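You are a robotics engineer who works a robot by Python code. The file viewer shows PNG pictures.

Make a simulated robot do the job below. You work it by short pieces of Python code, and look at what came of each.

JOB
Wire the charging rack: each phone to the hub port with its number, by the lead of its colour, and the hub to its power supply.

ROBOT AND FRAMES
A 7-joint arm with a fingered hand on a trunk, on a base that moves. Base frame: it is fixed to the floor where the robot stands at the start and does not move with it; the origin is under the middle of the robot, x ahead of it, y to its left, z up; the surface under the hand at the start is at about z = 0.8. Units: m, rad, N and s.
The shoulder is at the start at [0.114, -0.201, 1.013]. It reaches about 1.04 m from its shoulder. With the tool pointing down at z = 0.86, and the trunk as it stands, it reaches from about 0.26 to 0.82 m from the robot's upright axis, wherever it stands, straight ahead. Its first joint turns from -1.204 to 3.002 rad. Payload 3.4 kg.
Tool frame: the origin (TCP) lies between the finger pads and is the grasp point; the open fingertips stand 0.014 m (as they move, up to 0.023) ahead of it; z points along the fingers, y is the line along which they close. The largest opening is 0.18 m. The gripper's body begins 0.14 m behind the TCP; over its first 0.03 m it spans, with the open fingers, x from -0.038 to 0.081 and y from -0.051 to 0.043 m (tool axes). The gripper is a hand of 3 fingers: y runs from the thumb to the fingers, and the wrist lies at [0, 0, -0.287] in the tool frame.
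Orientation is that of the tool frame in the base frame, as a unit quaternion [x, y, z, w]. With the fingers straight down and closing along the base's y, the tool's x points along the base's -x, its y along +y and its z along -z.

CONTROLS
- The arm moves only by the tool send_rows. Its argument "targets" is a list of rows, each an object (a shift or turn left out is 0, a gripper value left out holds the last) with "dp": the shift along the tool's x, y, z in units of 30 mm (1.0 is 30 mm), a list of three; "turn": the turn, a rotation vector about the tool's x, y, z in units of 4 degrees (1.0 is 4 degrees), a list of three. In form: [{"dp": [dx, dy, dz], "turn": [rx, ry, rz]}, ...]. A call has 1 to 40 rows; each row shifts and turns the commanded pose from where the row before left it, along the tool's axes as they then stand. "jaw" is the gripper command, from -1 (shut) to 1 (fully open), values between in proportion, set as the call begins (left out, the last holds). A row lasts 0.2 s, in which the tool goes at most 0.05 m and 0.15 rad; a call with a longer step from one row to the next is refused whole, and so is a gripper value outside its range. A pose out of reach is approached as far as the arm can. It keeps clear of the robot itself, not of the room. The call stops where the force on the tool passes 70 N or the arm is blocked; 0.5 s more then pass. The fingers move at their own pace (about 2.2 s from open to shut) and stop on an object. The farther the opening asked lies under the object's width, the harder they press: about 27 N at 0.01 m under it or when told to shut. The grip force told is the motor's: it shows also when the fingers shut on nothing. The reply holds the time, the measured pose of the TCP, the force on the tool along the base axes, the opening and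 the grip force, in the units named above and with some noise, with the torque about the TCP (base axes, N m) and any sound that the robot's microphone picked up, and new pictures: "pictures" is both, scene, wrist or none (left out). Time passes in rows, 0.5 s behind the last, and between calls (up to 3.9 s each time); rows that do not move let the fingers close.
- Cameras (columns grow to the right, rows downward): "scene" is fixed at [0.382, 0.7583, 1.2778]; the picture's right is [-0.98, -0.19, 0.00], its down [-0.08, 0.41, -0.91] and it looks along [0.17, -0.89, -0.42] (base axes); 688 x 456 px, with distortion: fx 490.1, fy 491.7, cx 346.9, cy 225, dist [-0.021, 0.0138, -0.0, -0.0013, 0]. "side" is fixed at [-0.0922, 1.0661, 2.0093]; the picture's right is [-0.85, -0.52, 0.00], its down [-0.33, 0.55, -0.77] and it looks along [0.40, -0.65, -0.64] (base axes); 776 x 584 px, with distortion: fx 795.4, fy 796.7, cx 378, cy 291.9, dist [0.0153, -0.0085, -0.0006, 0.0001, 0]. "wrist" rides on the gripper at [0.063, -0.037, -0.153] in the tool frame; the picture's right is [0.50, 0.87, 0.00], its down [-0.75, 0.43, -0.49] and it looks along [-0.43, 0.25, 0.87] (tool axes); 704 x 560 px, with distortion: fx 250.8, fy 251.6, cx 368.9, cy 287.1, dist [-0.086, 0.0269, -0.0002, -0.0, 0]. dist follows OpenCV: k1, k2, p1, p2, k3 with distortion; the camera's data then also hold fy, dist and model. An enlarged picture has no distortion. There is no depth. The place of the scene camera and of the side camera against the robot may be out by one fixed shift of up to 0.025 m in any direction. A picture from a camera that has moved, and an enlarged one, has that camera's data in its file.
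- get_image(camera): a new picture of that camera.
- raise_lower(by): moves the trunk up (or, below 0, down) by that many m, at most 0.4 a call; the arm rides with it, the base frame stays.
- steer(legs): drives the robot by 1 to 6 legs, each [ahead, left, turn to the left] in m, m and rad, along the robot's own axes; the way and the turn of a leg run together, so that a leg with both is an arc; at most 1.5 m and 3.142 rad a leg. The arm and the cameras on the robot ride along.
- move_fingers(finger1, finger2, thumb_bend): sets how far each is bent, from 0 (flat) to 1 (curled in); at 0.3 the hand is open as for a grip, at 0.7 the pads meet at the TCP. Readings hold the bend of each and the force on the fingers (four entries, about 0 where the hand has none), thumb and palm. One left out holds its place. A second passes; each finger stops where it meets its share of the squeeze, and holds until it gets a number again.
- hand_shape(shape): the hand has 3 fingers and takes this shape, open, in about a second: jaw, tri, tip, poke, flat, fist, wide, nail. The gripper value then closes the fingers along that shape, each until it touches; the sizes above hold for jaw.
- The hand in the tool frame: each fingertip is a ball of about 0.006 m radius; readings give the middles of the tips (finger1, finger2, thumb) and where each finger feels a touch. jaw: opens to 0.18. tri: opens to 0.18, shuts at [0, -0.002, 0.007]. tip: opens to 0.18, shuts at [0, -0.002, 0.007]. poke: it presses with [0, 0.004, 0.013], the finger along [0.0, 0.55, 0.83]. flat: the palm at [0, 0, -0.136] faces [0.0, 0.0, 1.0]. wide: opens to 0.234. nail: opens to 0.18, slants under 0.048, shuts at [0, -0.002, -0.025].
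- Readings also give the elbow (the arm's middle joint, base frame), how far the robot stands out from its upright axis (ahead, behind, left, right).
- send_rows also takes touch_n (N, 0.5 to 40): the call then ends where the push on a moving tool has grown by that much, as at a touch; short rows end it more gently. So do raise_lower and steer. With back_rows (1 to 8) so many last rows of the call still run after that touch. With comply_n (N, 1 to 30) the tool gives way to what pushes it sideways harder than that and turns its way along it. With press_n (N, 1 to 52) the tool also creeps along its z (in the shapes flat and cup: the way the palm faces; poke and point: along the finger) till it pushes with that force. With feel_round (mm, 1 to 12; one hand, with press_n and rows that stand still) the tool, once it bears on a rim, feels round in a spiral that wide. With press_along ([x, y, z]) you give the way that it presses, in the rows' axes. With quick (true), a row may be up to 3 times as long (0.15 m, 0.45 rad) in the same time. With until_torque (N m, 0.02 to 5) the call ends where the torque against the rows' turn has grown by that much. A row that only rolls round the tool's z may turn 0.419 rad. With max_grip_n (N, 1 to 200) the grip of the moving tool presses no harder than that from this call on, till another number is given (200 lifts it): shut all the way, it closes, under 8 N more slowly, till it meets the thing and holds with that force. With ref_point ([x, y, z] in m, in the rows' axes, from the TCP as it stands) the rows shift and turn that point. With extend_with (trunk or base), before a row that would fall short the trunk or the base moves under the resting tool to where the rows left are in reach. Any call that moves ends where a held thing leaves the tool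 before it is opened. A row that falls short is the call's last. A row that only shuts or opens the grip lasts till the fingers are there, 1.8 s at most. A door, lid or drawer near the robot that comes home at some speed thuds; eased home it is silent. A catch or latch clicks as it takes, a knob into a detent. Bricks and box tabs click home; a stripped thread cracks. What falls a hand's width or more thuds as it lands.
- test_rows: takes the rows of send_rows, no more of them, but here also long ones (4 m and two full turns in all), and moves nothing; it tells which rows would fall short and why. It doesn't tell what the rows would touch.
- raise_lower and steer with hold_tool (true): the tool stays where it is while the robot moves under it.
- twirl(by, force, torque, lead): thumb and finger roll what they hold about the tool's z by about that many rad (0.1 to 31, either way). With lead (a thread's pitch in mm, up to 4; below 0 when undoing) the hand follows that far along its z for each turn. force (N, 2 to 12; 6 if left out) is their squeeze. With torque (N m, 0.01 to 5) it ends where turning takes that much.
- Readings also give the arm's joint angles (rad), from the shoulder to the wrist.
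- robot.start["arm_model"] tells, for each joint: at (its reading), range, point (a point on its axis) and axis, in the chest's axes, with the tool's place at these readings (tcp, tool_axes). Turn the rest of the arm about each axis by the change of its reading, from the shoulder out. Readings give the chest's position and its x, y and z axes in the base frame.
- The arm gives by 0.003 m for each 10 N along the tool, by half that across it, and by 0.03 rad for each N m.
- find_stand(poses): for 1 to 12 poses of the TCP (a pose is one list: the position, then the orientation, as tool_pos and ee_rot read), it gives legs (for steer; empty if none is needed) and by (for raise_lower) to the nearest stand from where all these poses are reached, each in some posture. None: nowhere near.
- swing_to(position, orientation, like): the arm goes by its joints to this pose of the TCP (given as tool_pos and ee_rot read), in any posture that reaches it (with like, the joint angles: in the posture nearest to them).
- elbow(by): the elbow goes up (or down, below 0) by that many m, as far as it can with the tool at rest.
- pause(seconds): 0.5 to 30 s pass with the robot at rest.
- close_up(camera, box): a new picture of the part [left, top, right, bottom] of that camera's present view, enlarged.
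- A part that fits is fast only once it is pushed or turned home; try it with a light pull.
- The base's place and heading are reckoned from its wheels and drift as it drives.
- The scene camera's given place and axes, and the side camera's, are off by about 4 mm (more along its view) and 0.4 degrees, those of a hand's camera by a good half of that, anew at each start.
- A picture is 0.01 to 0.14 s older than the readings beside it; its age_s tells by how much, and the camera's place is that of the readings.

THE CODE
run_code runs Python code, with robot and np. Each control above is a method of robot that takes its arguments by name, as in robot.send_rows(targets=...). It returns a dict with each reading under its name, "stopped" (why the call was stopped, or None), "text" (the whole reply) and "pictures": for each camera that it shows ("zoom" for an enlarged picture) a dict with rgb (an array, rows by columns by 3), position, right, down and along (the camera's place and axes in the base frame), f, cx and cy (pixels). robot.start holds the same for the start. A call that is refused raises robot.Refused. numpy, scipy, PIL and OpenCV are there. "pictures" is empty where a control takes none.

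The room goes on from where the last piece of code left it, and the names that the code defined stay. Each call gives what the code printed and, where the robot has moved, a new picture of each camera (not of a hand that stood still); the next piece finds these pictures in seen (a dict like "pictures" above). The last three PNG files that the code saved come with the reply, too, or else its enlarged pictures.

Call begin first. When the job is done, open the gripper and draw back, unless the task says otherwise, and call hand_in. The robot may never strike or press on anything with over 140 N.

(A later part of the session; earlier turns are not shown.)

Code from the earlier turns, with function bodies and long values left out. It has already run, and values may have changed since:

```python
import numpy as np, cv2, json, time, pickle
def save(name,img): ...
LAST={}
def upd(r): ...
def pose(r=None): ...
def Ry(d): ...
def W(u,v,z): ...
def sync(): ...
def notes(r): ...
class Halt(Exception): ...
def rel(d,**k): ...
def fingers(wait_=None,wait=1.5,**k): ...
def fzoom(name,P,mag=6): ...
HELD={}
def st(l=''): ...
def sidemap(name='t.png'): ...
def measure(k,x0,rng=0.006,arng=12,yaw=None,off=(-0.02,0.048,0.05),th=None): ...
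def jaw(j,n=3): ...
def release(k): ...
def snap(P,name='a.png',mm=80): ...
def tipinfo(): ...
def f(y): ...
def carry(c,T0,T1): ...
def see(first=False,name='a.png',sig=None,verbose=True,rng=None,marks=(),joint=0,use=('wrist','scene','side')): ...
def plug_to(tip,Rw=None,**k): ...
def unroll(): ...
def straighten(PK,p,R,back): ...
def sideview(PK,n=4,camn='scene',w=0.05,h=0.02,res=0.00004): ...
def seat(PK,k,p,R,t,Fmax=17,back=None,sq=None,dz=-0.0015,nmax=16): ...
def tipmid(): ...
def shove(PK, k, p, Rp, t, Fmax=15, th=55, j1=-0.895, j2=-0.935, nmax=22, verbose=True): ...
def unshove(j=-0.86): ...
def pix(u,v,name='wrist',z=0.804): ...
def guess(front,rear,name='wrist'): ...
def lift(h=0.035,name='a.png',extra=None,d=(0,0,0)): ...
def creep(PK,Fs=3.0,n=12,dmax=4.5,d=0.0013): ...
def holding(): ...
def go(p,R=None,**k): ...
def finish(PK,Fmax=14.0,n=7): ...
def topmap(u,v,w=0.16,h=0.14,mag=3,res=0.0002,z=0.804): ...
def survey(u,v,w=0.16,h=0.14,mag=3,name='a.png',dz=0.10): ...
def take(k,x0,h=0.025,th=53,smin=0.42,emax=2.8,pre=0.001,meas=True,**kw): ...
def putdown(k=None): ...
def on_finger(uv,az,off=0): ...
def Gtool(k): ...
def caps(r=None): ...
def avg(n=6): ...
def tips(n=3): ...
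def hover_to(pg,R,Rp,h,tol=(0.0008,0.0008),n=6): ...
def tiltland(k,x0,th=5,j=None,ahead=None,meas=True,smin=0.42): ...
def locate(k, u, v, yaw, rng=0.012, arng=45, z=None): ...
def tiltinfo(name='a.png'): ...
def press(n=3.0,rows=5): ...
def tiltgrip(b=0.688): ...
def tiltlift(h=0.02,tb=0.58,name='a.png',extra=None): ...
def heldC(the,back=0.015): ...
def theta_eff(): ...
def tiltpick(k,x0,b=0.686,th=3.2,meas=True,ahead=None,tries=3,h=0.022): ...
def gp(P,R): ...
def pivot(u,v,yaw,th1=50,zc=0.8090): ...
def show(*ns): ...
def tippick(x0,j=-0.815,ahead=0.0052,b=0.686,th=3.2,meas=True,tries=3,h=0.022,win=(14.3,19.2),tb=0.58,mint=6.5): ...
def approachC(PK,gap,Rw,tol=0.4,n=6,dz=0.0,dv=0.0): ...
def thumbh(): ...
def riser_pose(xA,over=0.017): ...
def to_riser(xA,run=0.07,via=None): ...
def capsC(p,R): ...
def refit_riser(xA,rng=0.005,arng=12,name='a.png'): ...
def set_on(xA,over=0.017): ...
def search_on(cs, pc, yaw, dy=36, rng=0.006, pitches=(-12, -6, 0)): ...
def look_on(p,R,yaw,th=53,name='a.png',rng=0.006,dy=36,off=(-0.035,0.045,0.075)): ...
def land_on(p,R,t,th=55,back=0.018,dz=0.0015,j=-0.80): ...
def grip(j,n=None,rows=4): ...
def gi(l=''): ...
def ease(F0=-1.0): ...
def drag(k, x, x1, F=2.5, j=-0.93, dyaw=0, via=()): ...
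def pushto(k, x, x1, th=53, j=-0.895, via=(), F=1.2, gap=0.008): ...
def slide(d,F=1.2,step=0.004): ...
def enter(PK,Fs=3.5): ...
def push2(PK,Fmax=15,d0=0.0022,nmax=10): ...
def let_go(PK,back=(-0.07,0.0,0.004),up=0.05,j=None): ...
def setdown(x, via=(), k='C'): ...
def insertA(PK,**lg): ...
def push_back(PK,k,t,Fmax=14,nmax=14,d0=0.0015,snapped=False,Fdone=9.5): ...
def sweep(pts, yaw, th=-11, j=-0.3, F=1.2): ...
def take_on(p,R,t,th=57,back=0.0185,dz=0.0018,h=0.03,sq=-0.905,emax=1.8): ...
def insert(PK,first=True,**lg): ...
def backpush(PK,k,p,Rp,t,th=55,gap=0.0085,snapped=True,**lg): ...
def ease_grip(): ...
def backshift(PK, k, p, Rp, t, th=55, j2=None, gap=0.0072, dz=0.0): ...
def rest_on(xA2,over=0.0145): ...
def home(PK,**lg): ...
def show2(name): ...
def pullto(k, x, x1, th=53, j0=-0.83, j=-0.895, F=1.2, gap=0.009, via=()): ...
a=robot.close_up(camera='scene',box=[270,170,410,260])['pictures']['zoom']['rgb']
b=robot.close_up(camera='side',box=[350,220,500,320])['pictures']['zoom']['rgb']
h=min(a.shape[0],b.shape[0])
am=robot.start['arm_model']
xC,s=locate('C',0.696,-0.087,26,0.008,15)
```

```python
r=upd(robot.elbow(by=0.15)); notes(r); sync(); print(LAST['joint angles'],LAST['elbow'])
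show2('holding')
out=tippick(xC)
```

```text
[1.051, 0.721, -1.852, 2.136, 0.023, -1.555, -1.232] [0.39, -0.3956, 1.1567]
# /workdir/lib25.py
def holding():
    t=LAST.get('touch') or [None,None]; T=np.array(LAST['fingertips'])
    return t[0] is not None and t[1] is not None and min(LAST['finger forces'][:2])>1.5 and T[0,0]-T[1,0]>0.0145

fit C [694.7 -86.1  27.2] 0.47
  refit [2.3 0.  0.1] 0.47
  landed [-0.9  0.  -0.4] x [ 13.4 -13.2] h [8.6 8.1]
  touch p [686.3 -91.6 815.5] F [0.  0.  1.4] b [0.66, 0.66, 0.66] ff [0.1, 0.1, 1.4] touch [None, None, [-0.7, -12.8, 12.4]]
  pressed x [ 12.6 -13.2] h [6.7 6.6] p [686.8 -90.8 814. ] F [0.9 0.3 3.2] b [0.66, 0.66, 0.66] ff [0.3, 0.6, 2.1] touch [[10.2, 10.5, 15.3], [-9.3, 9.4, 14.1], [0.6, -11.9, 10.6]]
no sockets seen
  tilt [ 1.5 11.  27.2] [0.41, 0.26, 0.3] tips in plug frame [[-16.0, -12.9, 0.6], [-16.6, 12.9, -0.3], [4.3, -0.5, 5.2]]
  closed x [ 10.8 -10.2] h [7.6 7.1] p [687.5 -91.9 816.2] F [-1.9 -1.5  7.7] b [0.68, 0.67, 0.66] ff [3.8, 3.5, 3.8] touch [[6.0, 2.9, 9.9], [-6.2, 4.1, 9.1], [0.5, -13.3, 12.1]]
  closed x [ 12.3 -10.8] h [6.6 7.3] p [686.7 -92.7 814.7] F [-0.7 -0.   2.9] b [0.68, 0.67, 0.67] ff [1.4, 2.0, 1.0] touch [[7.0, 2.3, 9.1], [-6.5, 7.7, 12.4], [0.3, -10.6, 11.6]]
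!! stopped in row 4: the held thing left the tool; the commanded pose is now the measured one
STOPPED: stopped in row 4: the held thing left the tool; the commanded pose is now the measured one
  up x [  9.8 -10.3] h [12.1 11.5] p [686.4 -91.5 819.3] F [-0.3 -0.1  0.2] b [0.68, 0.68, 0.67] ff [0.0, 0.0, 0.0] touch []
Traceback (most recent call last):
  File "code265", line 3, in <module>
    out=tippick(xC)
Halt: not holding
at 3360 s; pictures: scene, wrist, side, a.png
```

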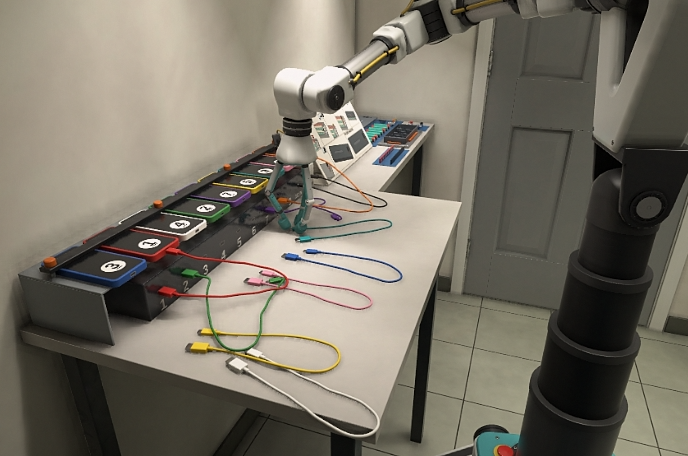

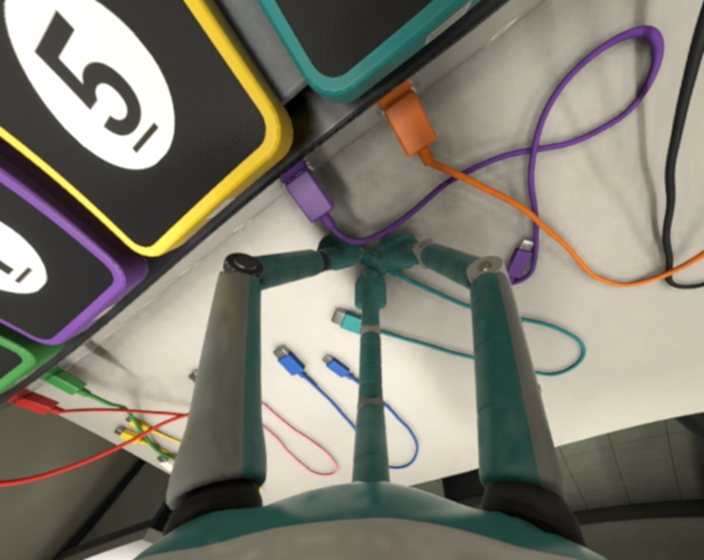

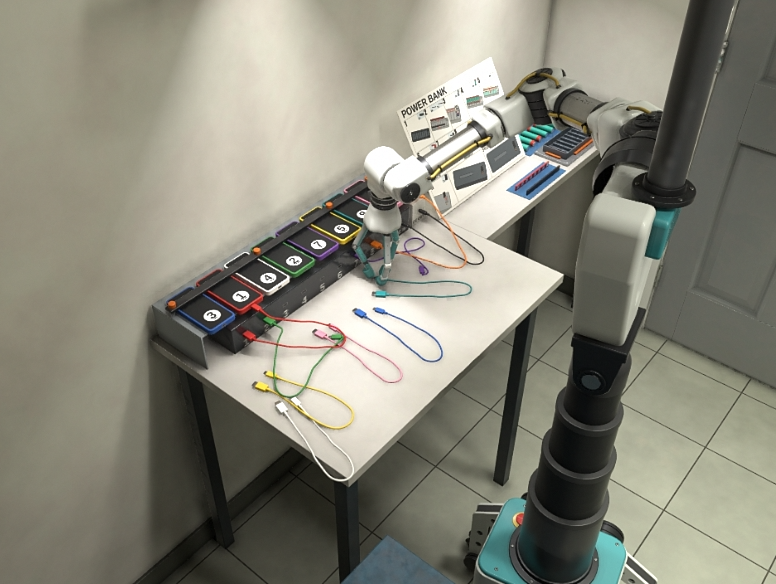

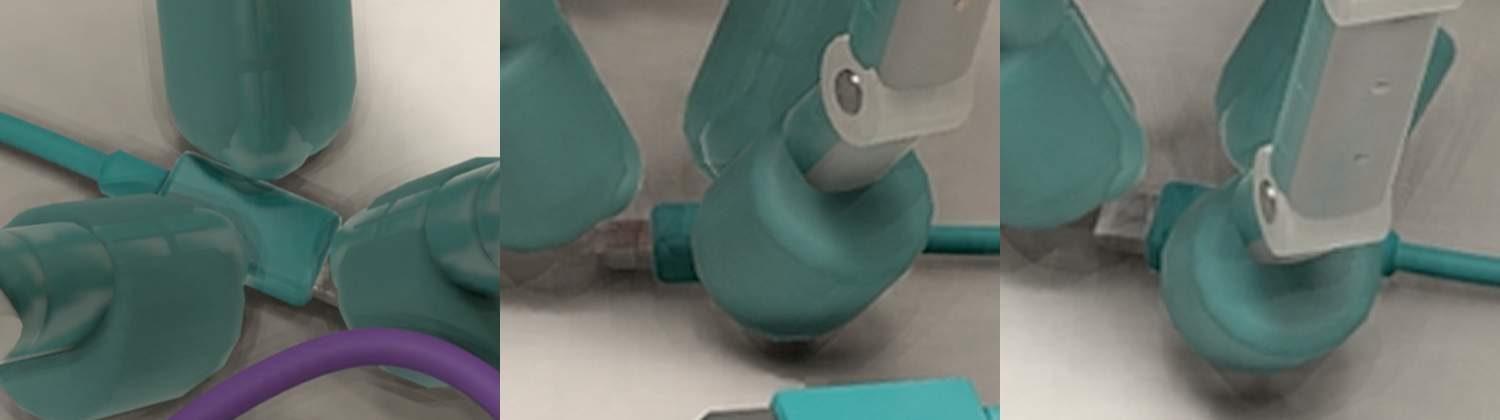

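```python
HELD.clear(); sync(); fingers(finger1=0.64,finger2=0.64,wait=0.6); sync()
rel([0,0,0.012],step=0.003,w=0,soft=True,lrn=False); rel(W(-0.01,0,0.03),step=0.008,w=0,soft=True); jaw(-0.815)
x,s,im=measure('C',[0.696,-0.086,25],th=3.2,off=(-0.03,0.05,0.05),arng=25); save('a.png',im)
```

```text
fit C [691.9 -88.   28.8] 0.45
at 3367 s; pictures: scene, wrist, side, a.png
```

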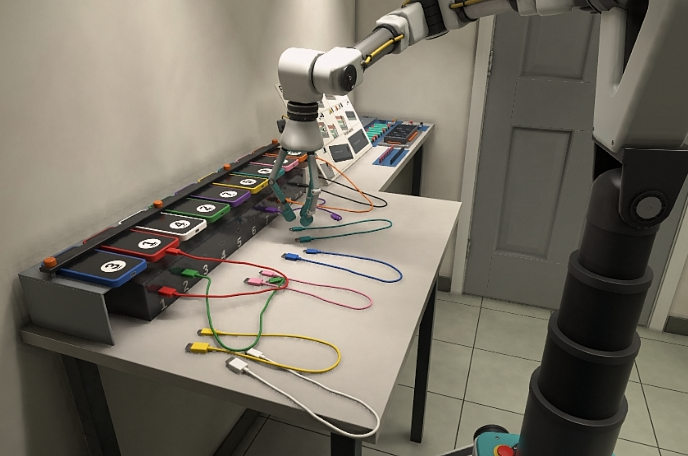

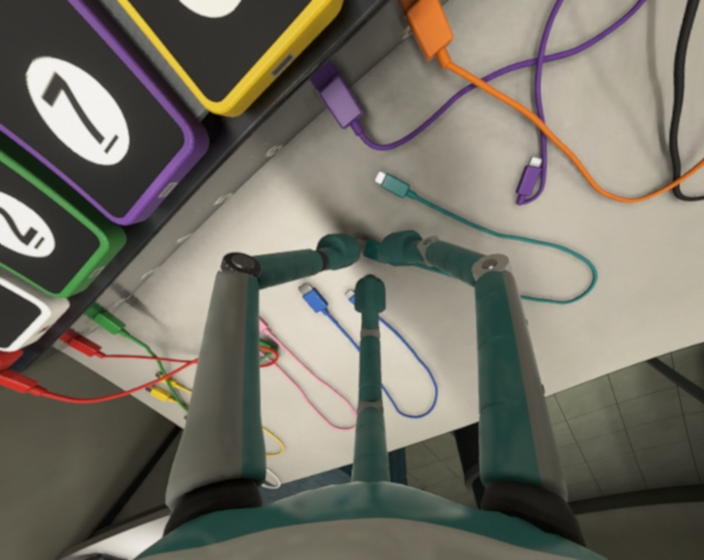

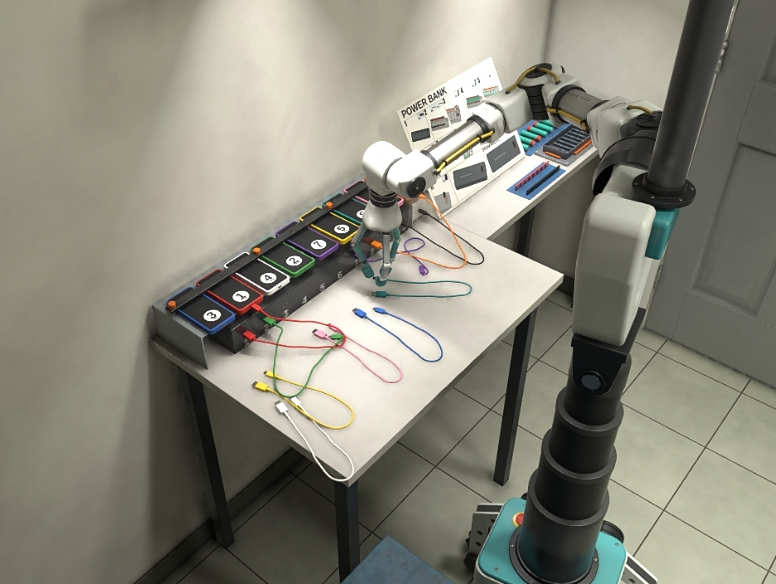

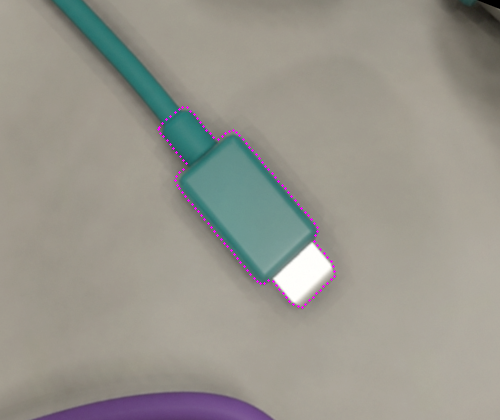

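```python
out=tippick(x,th=1.6)
```

```text
fit C [692.3 -88.8  28.8] 0.49
  refit [-0.  -0.3 -0.3] 0.47
  landed [0.8 0.2 1.1] x [ 13.2 -12.5] h [10.3 11.1]
  touch p [683.9 -93.5 817.5] F [ 0.8 -0.1  1.1] b [0.66, 0.66, 0.66] ff [0.0, 0.1, 0.7] touch [None, None, [0.2, -14.2, 13.3]]
  pressed x [ 13.2 -12.5] h [7.2 8. ] p [684.7 -93.9 814.4] F [0.5 0.6 3.3] b [0.66, 0.66, 0.67] ff [0.0, 0.3, 3.4] touch [None, None, [0.2, -11.7, 11.5]]
no sockets seen
  tilt [ 1.6 21.3 29.7] [0.38, 0.24, 0.26] tips in plug frame [[-15.9, -13.3, -1.7], [-16.7, 12.4, -1.9], [3.3, 0.2, 6.0]]
  closed x [ 11.6 -10.8] h [7.9 8.1] p [684.  -94.3 815.9] F [-1.3 -0.7  4.7] b [0.67, 0.67, 0.66] ff [3.6, 3.8, 0.4] touch [[6.8, 6.6, 11.8], [-7.1, 6.2, 10.3], [0.3, -12.4, 10.8]]
  closed x [12. -8.] h [9.1 8. ] p [683.2 -93.3 816. ] F [0.4 0.4 3.3] b [0.67, 0.68, 0.66] ff [6.0, 8.0, 0.2] touch [[8.8, 5.2, 7.9], [-5.7, 7.2, 9.8], None]
  up x [12.6 -5.6] h [13.7 12.9] p [682.7 -95.5 820.6] F [ 0.  -0.2  0.2] b [0.67, 0.68, 0.66] ff [4.8, 4.7, 0.0] touch [[9.2, 5.4, 6.7], [-2.7, 9.4, 7.8], None]
  up x [  9.9 -10.3] h [29.6 28.9] p [683.1 -94.  836.1] F [-0.4  0.2  0.3] b [0.68, 0.68, 0.57] ff [0.1, 0.0, 0.0] touch []
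Traceback (most recent call last):
  File "code267", line 1, in <module>
    out=tippick(x,th=1.6)
Halt: not holding
at 3394 s; pictures: scene, wrist, side, a.png
```

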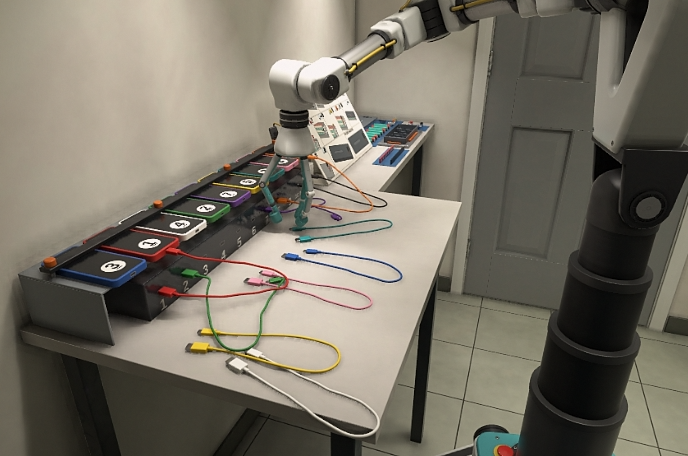

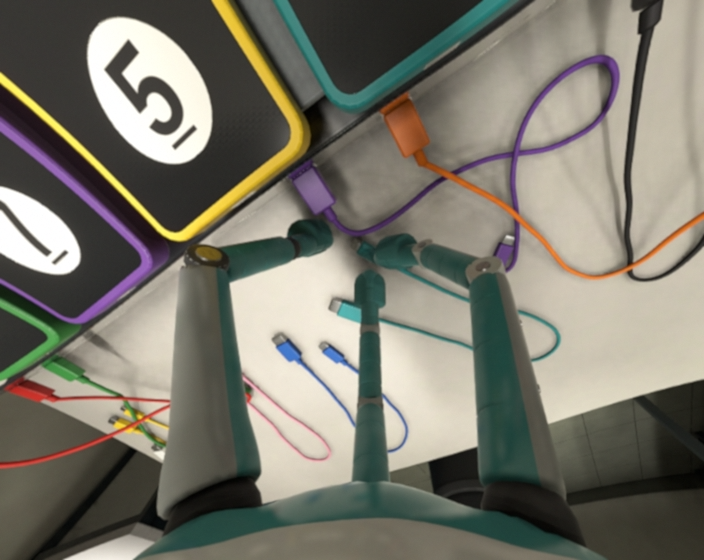

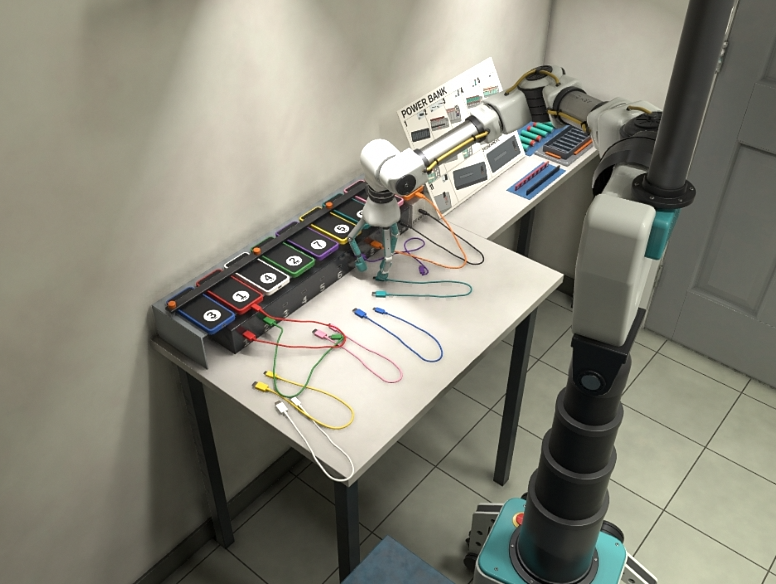

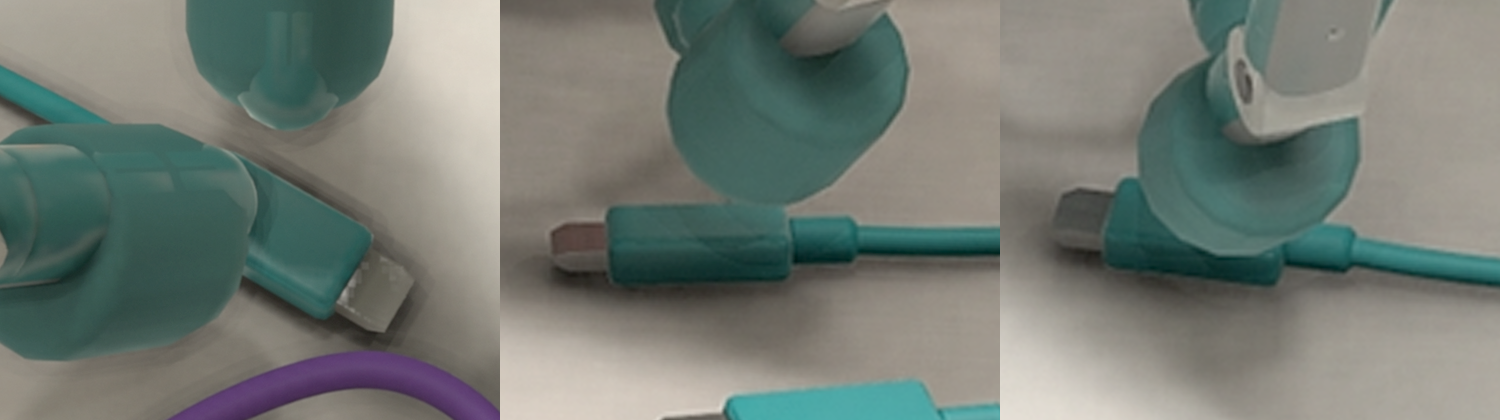

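```python
HELD.clear(); sync(); rel(W(-0.01,0,0.02),step=0.008,w=0,soft=True); jaw(-0.7); jaw(-0.815)
x,s,im=measure('C',[0.692,-0.088,25],th=3.2,off=(-0.03,0.05,0.05),arng=25)
e=tiltland('C',x,th=3.2,j=-0.815,ahead=0.0045,meas=False)
press(3.0); st('  pressed '+tipinfo())
p,R,t,L,img=tiltinfo('a.png')
```

```text
fit C [692.1 -90.1  28.9] 0.43
  refit [-0.1  1.4 -0.4] 0.47
  landed [ 1.1  0.5 -0.1] x [ 13.4 -12.4] h [9.3 8.4]
  touch p [682.8 -93.1 815.8] F [-0.  -0.2 -0. ] b [0.66, 0.66, 0.66] ff [0.0, 0.0, 0.2] touch []
  pressed x [ 13.4 -12.4] h [8.5 7.7] p [683.3 -92.6 815. ] F [1.4 0.1 2.5] b [0.66, 0.66, 0.66] ff [0.3, 0.0, 2.7] touch [[9.0, 8.2, 11.4], None, [-0.2, -12.5, 11.3]]
  tilt [ 0.9 10.7 26.3] [0.4, 0.34, 0.4] tips in plug frame [[-17.3, -13.5, 3.3], [-17.7, 12.3, 2.0], [3.5, 0.3, 8.2]]
at 3415 s; pictures: scene, wrist, side, a.png
```

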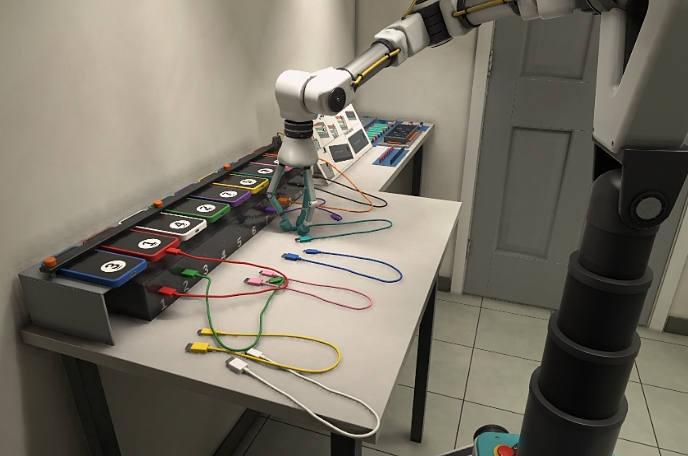

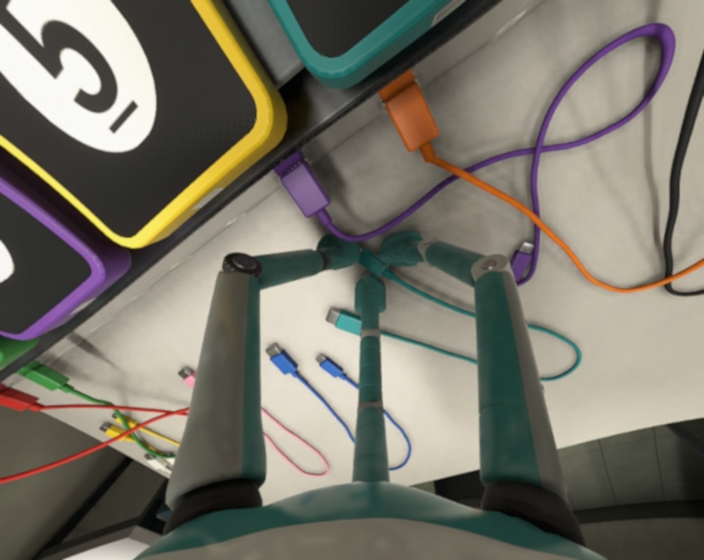

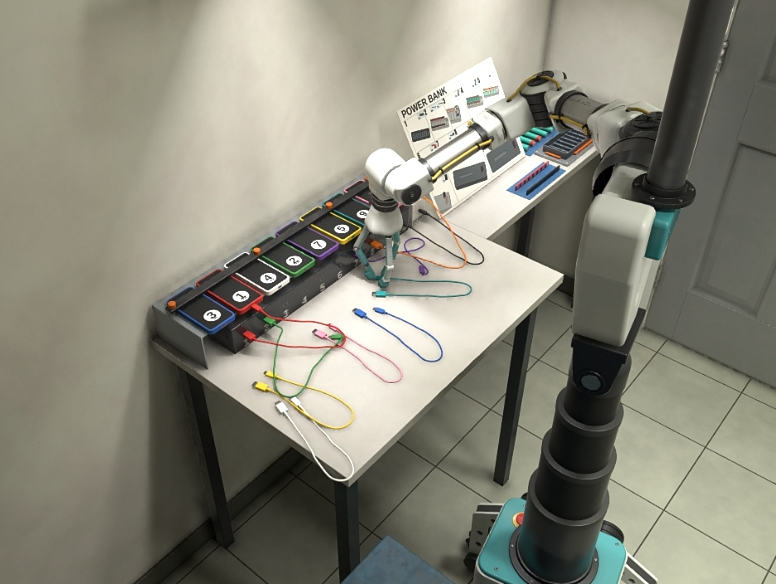

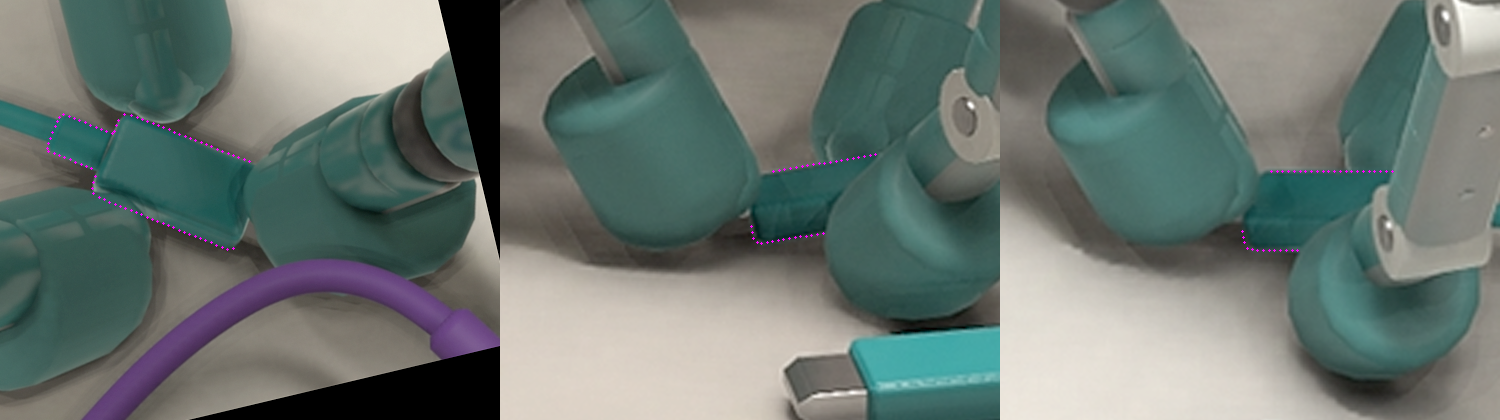

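```python
tiltgrip(0.686)
p,R,t,L,img=tiltinfo('a.png')
```

```text
closed x [10.6 -9.8] h [7.2 7.3] p [683.  -93.  815.4] F [-0.  -0.7  3.7] b [0.68, 0.68, 0.67] ff [5.6, 4.2, 3.9] touch [[6.2, 4.6, 8.0], [-6.6, 4.6, 7.6], [-0.4, -14.0, 11.9]]
  closed x [10.6 -9.8] h [7.2 7.3] p [683.  -93.  815.4] F [-0.  -0.4  3.8] b [0.68, 0.68, 0.67] ff [5.6, 4.2, 4.0] touch [[6.2, 5.7, 8.3], [-7.3, 4.6, 8.1], [-0.8, -13.6, 12.9]]
  tilt [ 0.8 11.5 24.4] [0.4, 0.33, 0.38] tips in plug frame [[-14.8, -11.5, 2.1], [-16.7, 8.8, 1.5], [3.0, 1.4, 6.5]]
at 3418 s; pictures: scene, wrist, side, a.png
```

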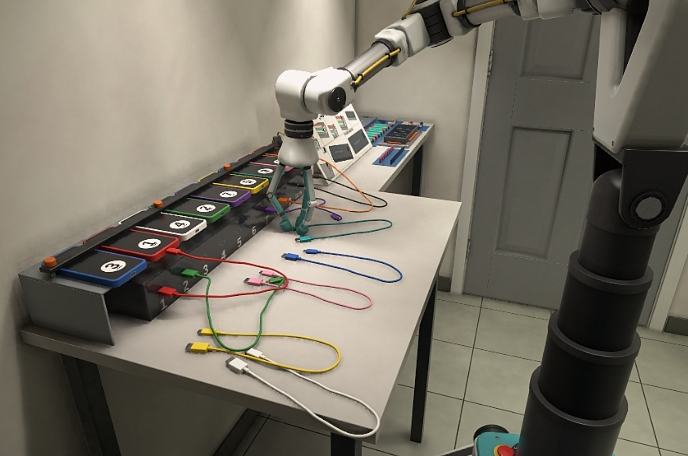

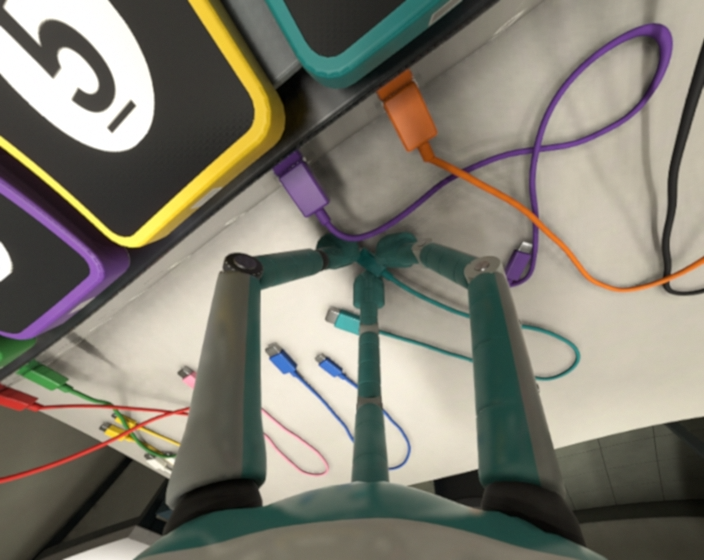

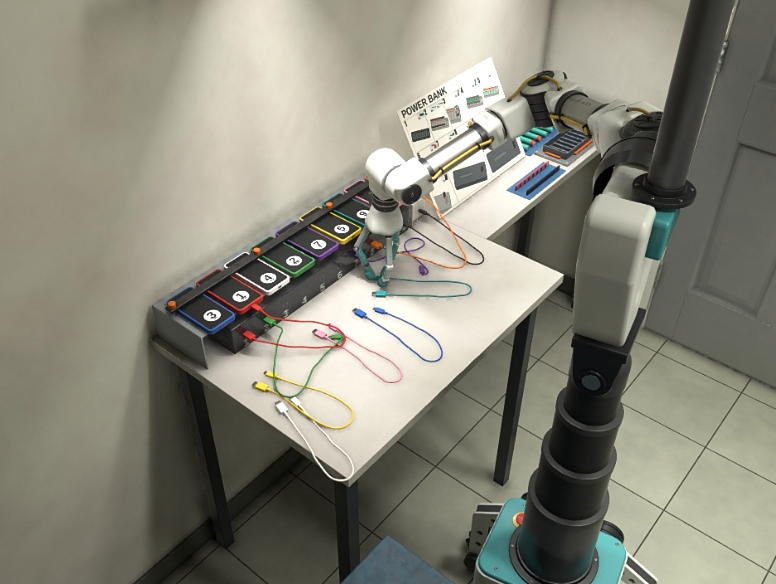

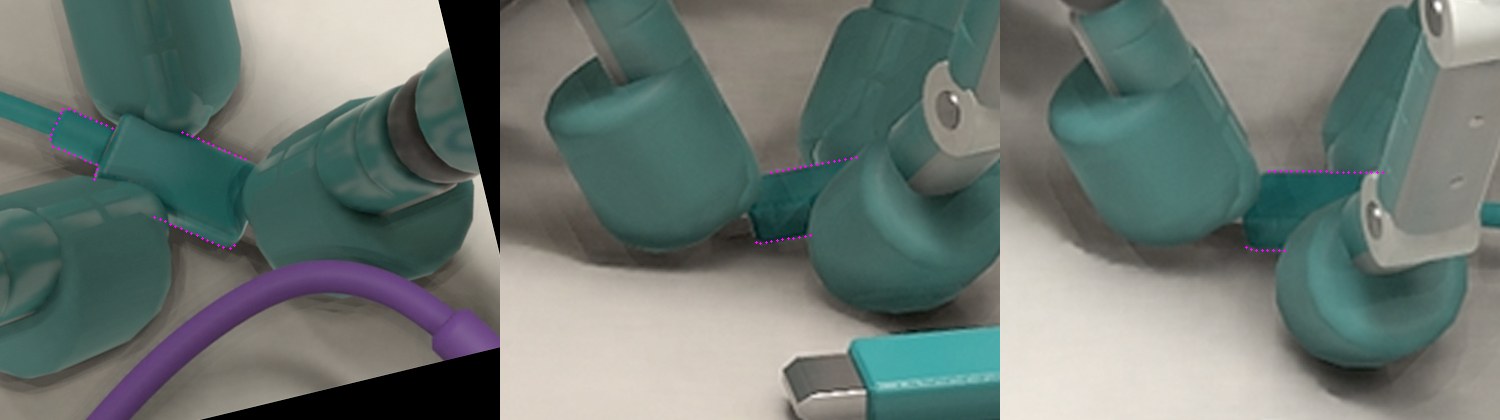

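```python
src='''
def tiltlift2(d=(0,0,0),h=0.022,tb=0.58,name='a.png',extra=None):
    rel([0,0,0.006],step=0.002,lrn=False); st('  up '+tipinfo())
    if min(LAST['finger forces'][:2])<0.8: snap(HELD['Gw'],name,60); raise Halt('not holding')
    fingers(thumb_bend=0.63,wait=0.5)
    rel(W(*d)+[0,0,h-0.006],step=0.003,w=0); fingers(thumb_bend=tb,wait=0.5); st('  up '+tipinfo())
    if min(LAST['finger forces'][:2])<0.8: snap(HELD['Gw'],name,60); raise Halt('not holding')
    pt,Rt=pose(); Rw=HELD['Rp']@Ry(9); G=np.mean(tips(2)[:2],0)
    HELD.update(R=Rt.T@Rw,G=G); HELD['p']=G+HELD['R']@[0.016,0,-0.002]
    out=see(True,None,rng=0.003,sig=(3,2,2,3,8,5)); print('  grip',np.round(HELD['R'].T@(G-HELD['p'])*1000,1))
    save(name,HELD['img'] if extra is None else np.vstack([extra,HELD['img']]))
    return out
'''
open('/workdir/lib47.py','w').write(src); exec(src)
out=tiltlift2((-0.006,0.015,0))
xA,s=locate('A',0.655,-0.045,34,0.012,20,z=fzoom('side',W(0.65,-0.05,0.803)))
```

```text
up x [ 10.  -10.8] h [13.5 14.5] p [680.6 -92.8 820.9] F [-0.1  0.4 -0.5] b [0.68, 0.67, 0.67] ff [3.5, 3.4, 0.3] touch [[5.5, 5.9, 8.2], [-6.3, 6.4, 6.7], [0.7, -10.0, 12.2]]
  up x [  9.8 -11.2] h [28.3 27.2] p [676.4 -77.2 835.6] F [ 0.1 -0.2 -0.5] b [0.68, 0.67, 0.57] ff [3.5, 3.5, 0.0] touch [[4.6, 4.8, 7.8], [-7.4, 6.5, 7.9], None]
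no sockets seen
  t [0. 0. 0.] 0 tip [690.34 -66.62 823.59] rpy [-2.3  6.1 32.2] slip [-0.6  1.4  1.4] [0.4, 0.33, 0.26]
  grip [-15.3  -0.6   1.5]
locate A [655.7 -42.2  37.3] 0.56
at 3426 s; pictures: scene, wrist, side, a.png
```

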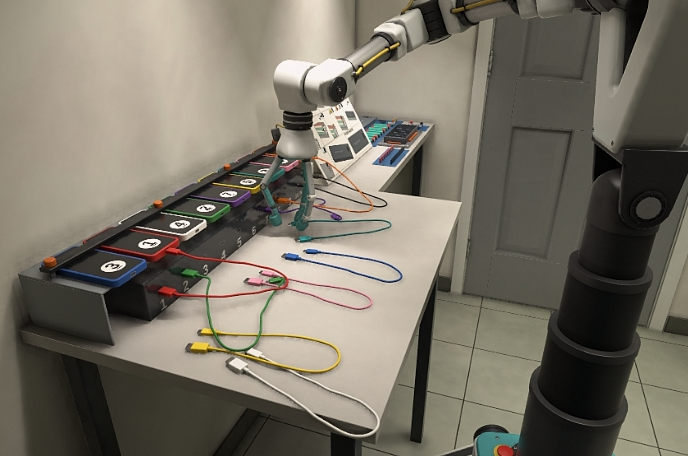

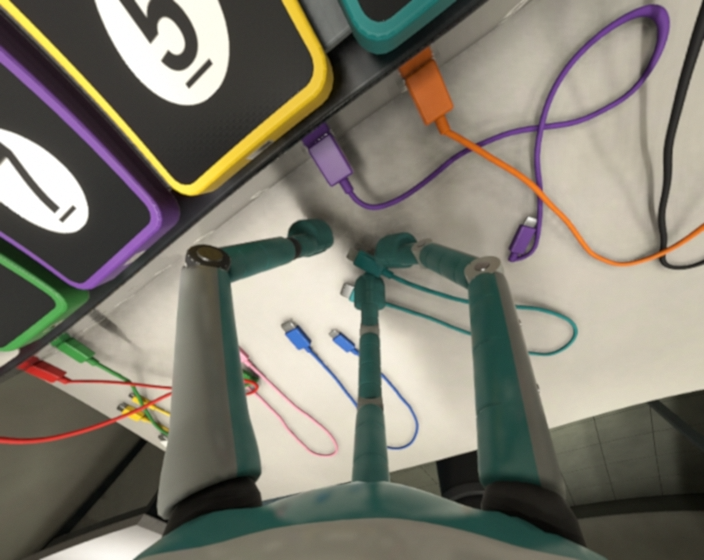

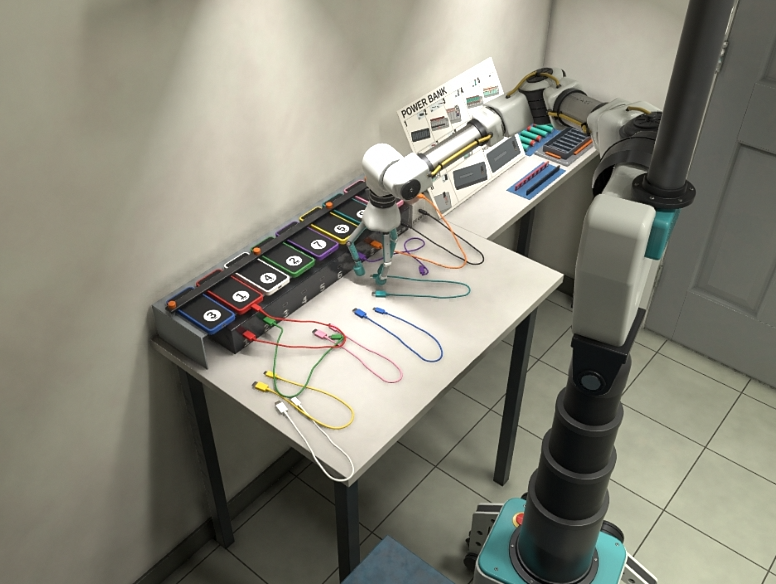

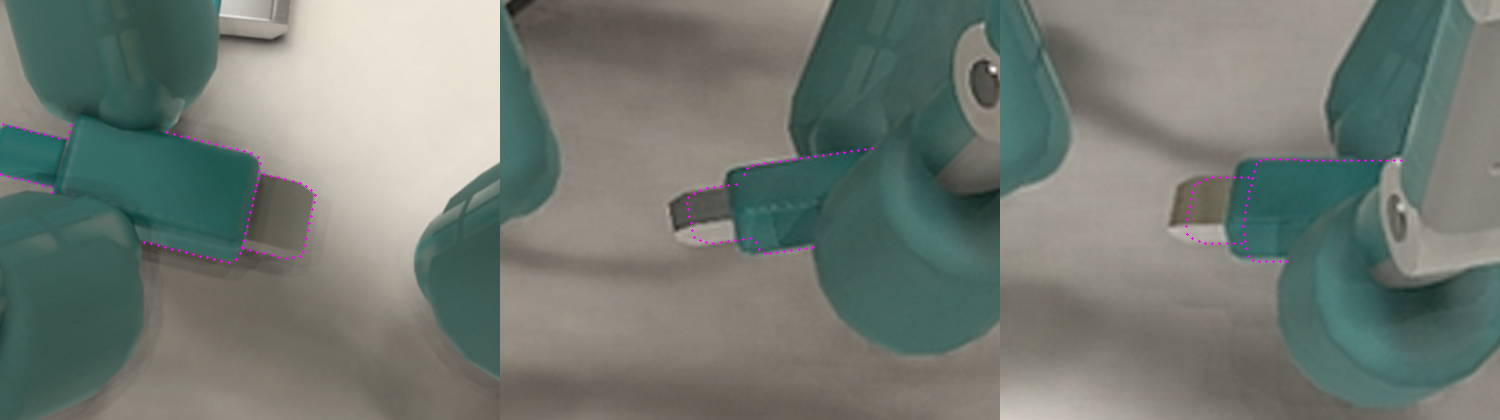

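```python
src='''
def over_riser(xA,n=2,h=0.010):
    for i in range(n):
        tip,Rp=riser_pose(xA,0.0145)
        if i==0: plug_to(tip+[0,0,h+0.008],Rp,step=0.006,w=0)
        plug_to(tip+[0,0,h+0.001*i],Rp,step=0.004)
        if min(LAST['finger forces'][:2])<0.8: raise Halt('lost')
        see(True,None,rng=0.0024,sig=(2,2,2,5,8,6)); x,s=refit_riser(xA,0.004,8)
        d=np.linalg.norm((x-xA)[:2]); da=abs(x[2]-xA[2]); xA=x
        if d<0.002 and da<3 and s>0.4 and i>0: break
    return xA
'''
open('/workdir/lib48.py','w').write(src); exec(src)
xA2=over_riser(xA)
```

```text
t [1.8 1.2 1.4] 1 tip [653.34 -42.47 817.69] rpy [ 0.3  0.8 37.4] slip [ 0.1 -1.  -1.5] [0.46, 0.44, 0.47]
  riser [655.6 -42.3  36.8] 0.53
  t [1.8 1.6 0.9] 3 tip [651.77 -43.2  820.44] rpy [-0.3  0.3 37. ] slip [-0.3  1.2 -1.2] [0.49, 0.43, 0.44]
  riser [655.6 -42.4  36.9] 0.53
at 3431 s; pictures: scene, wrist, side, a.png
```

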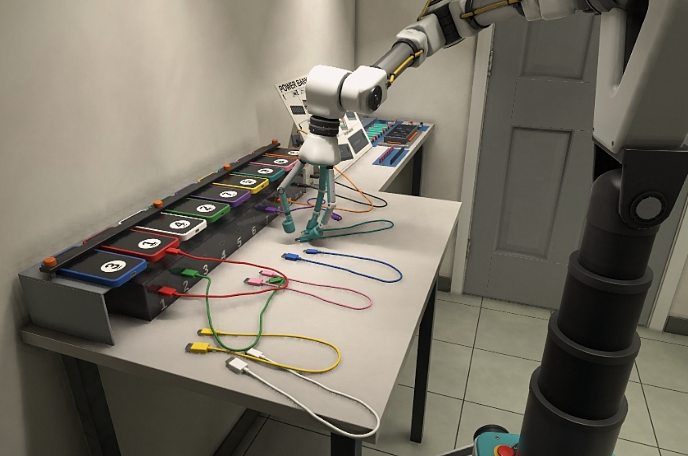

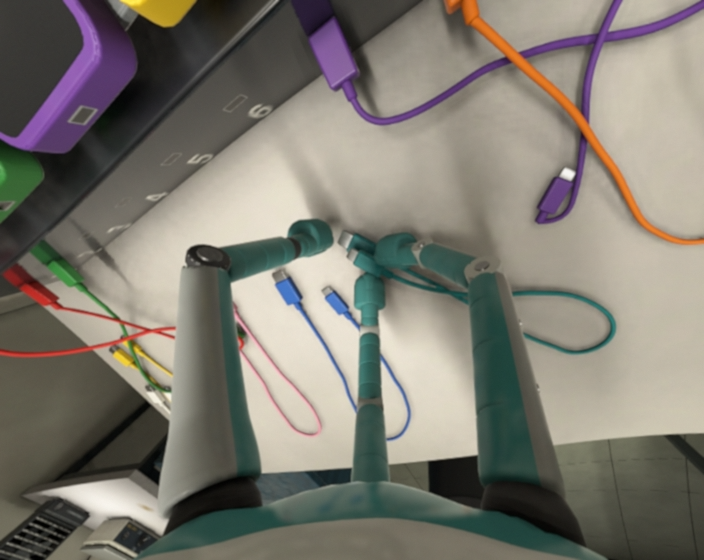

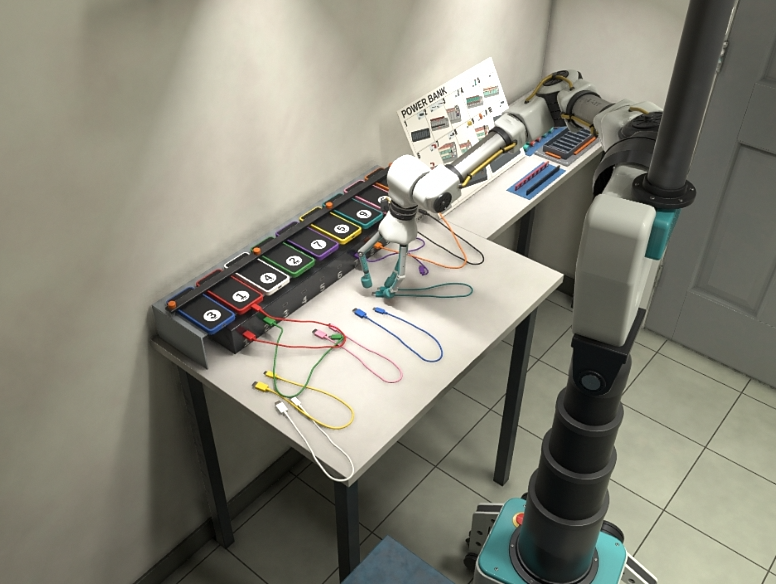

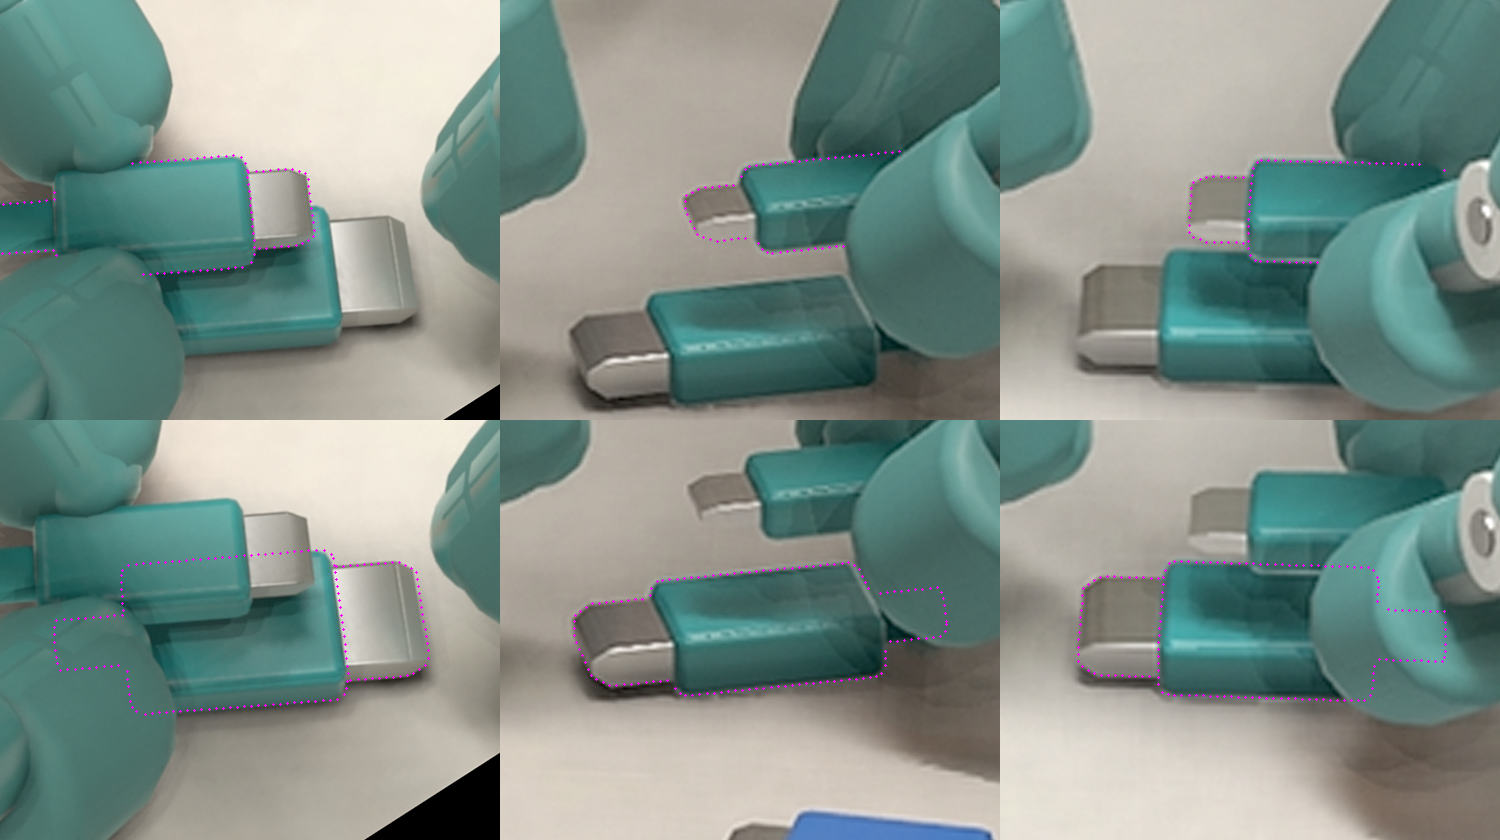

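```python
p,R,t=rest_on(xA2)
```

```text
set [ 0.   0.9 -0.8] stopped in row 8: the force on the tool changed by as much as was asked; the commanded pose now lies on the row's line, as far along as the tool got
  down x [  9.8 -11.2] h [13.1 12.9] p [637.5 -57.8 821.3] F [ 0.  -0.1  1. ] b [0.68, 0.67, 0.57] ff [3.7, 3.6, 0.0] touch [[5.1, 5.4, 7.8], [-7.4, 5.9, 8.2], None]
  open x [ 15.8 -15.1] h [12.4 14.3] p [637.6 -58.  821.8] F [-0.4 -0.   0.3] b [0.65, 0.65, 0.57] ff [0.0, 0.0, 0.1] touch []
  on riser [647.1 -45.5 811.2] [-0.1 -2.5 50.5] [0.38, 0.54, 0.54] t [0.6 0.8 1.9] 4
  C front in A frame [-8.7  2.6  7.8] pinch [-26.1  -1.7   7.1]
at 3447 s; pictures: scene, wrist, side, a.png
```

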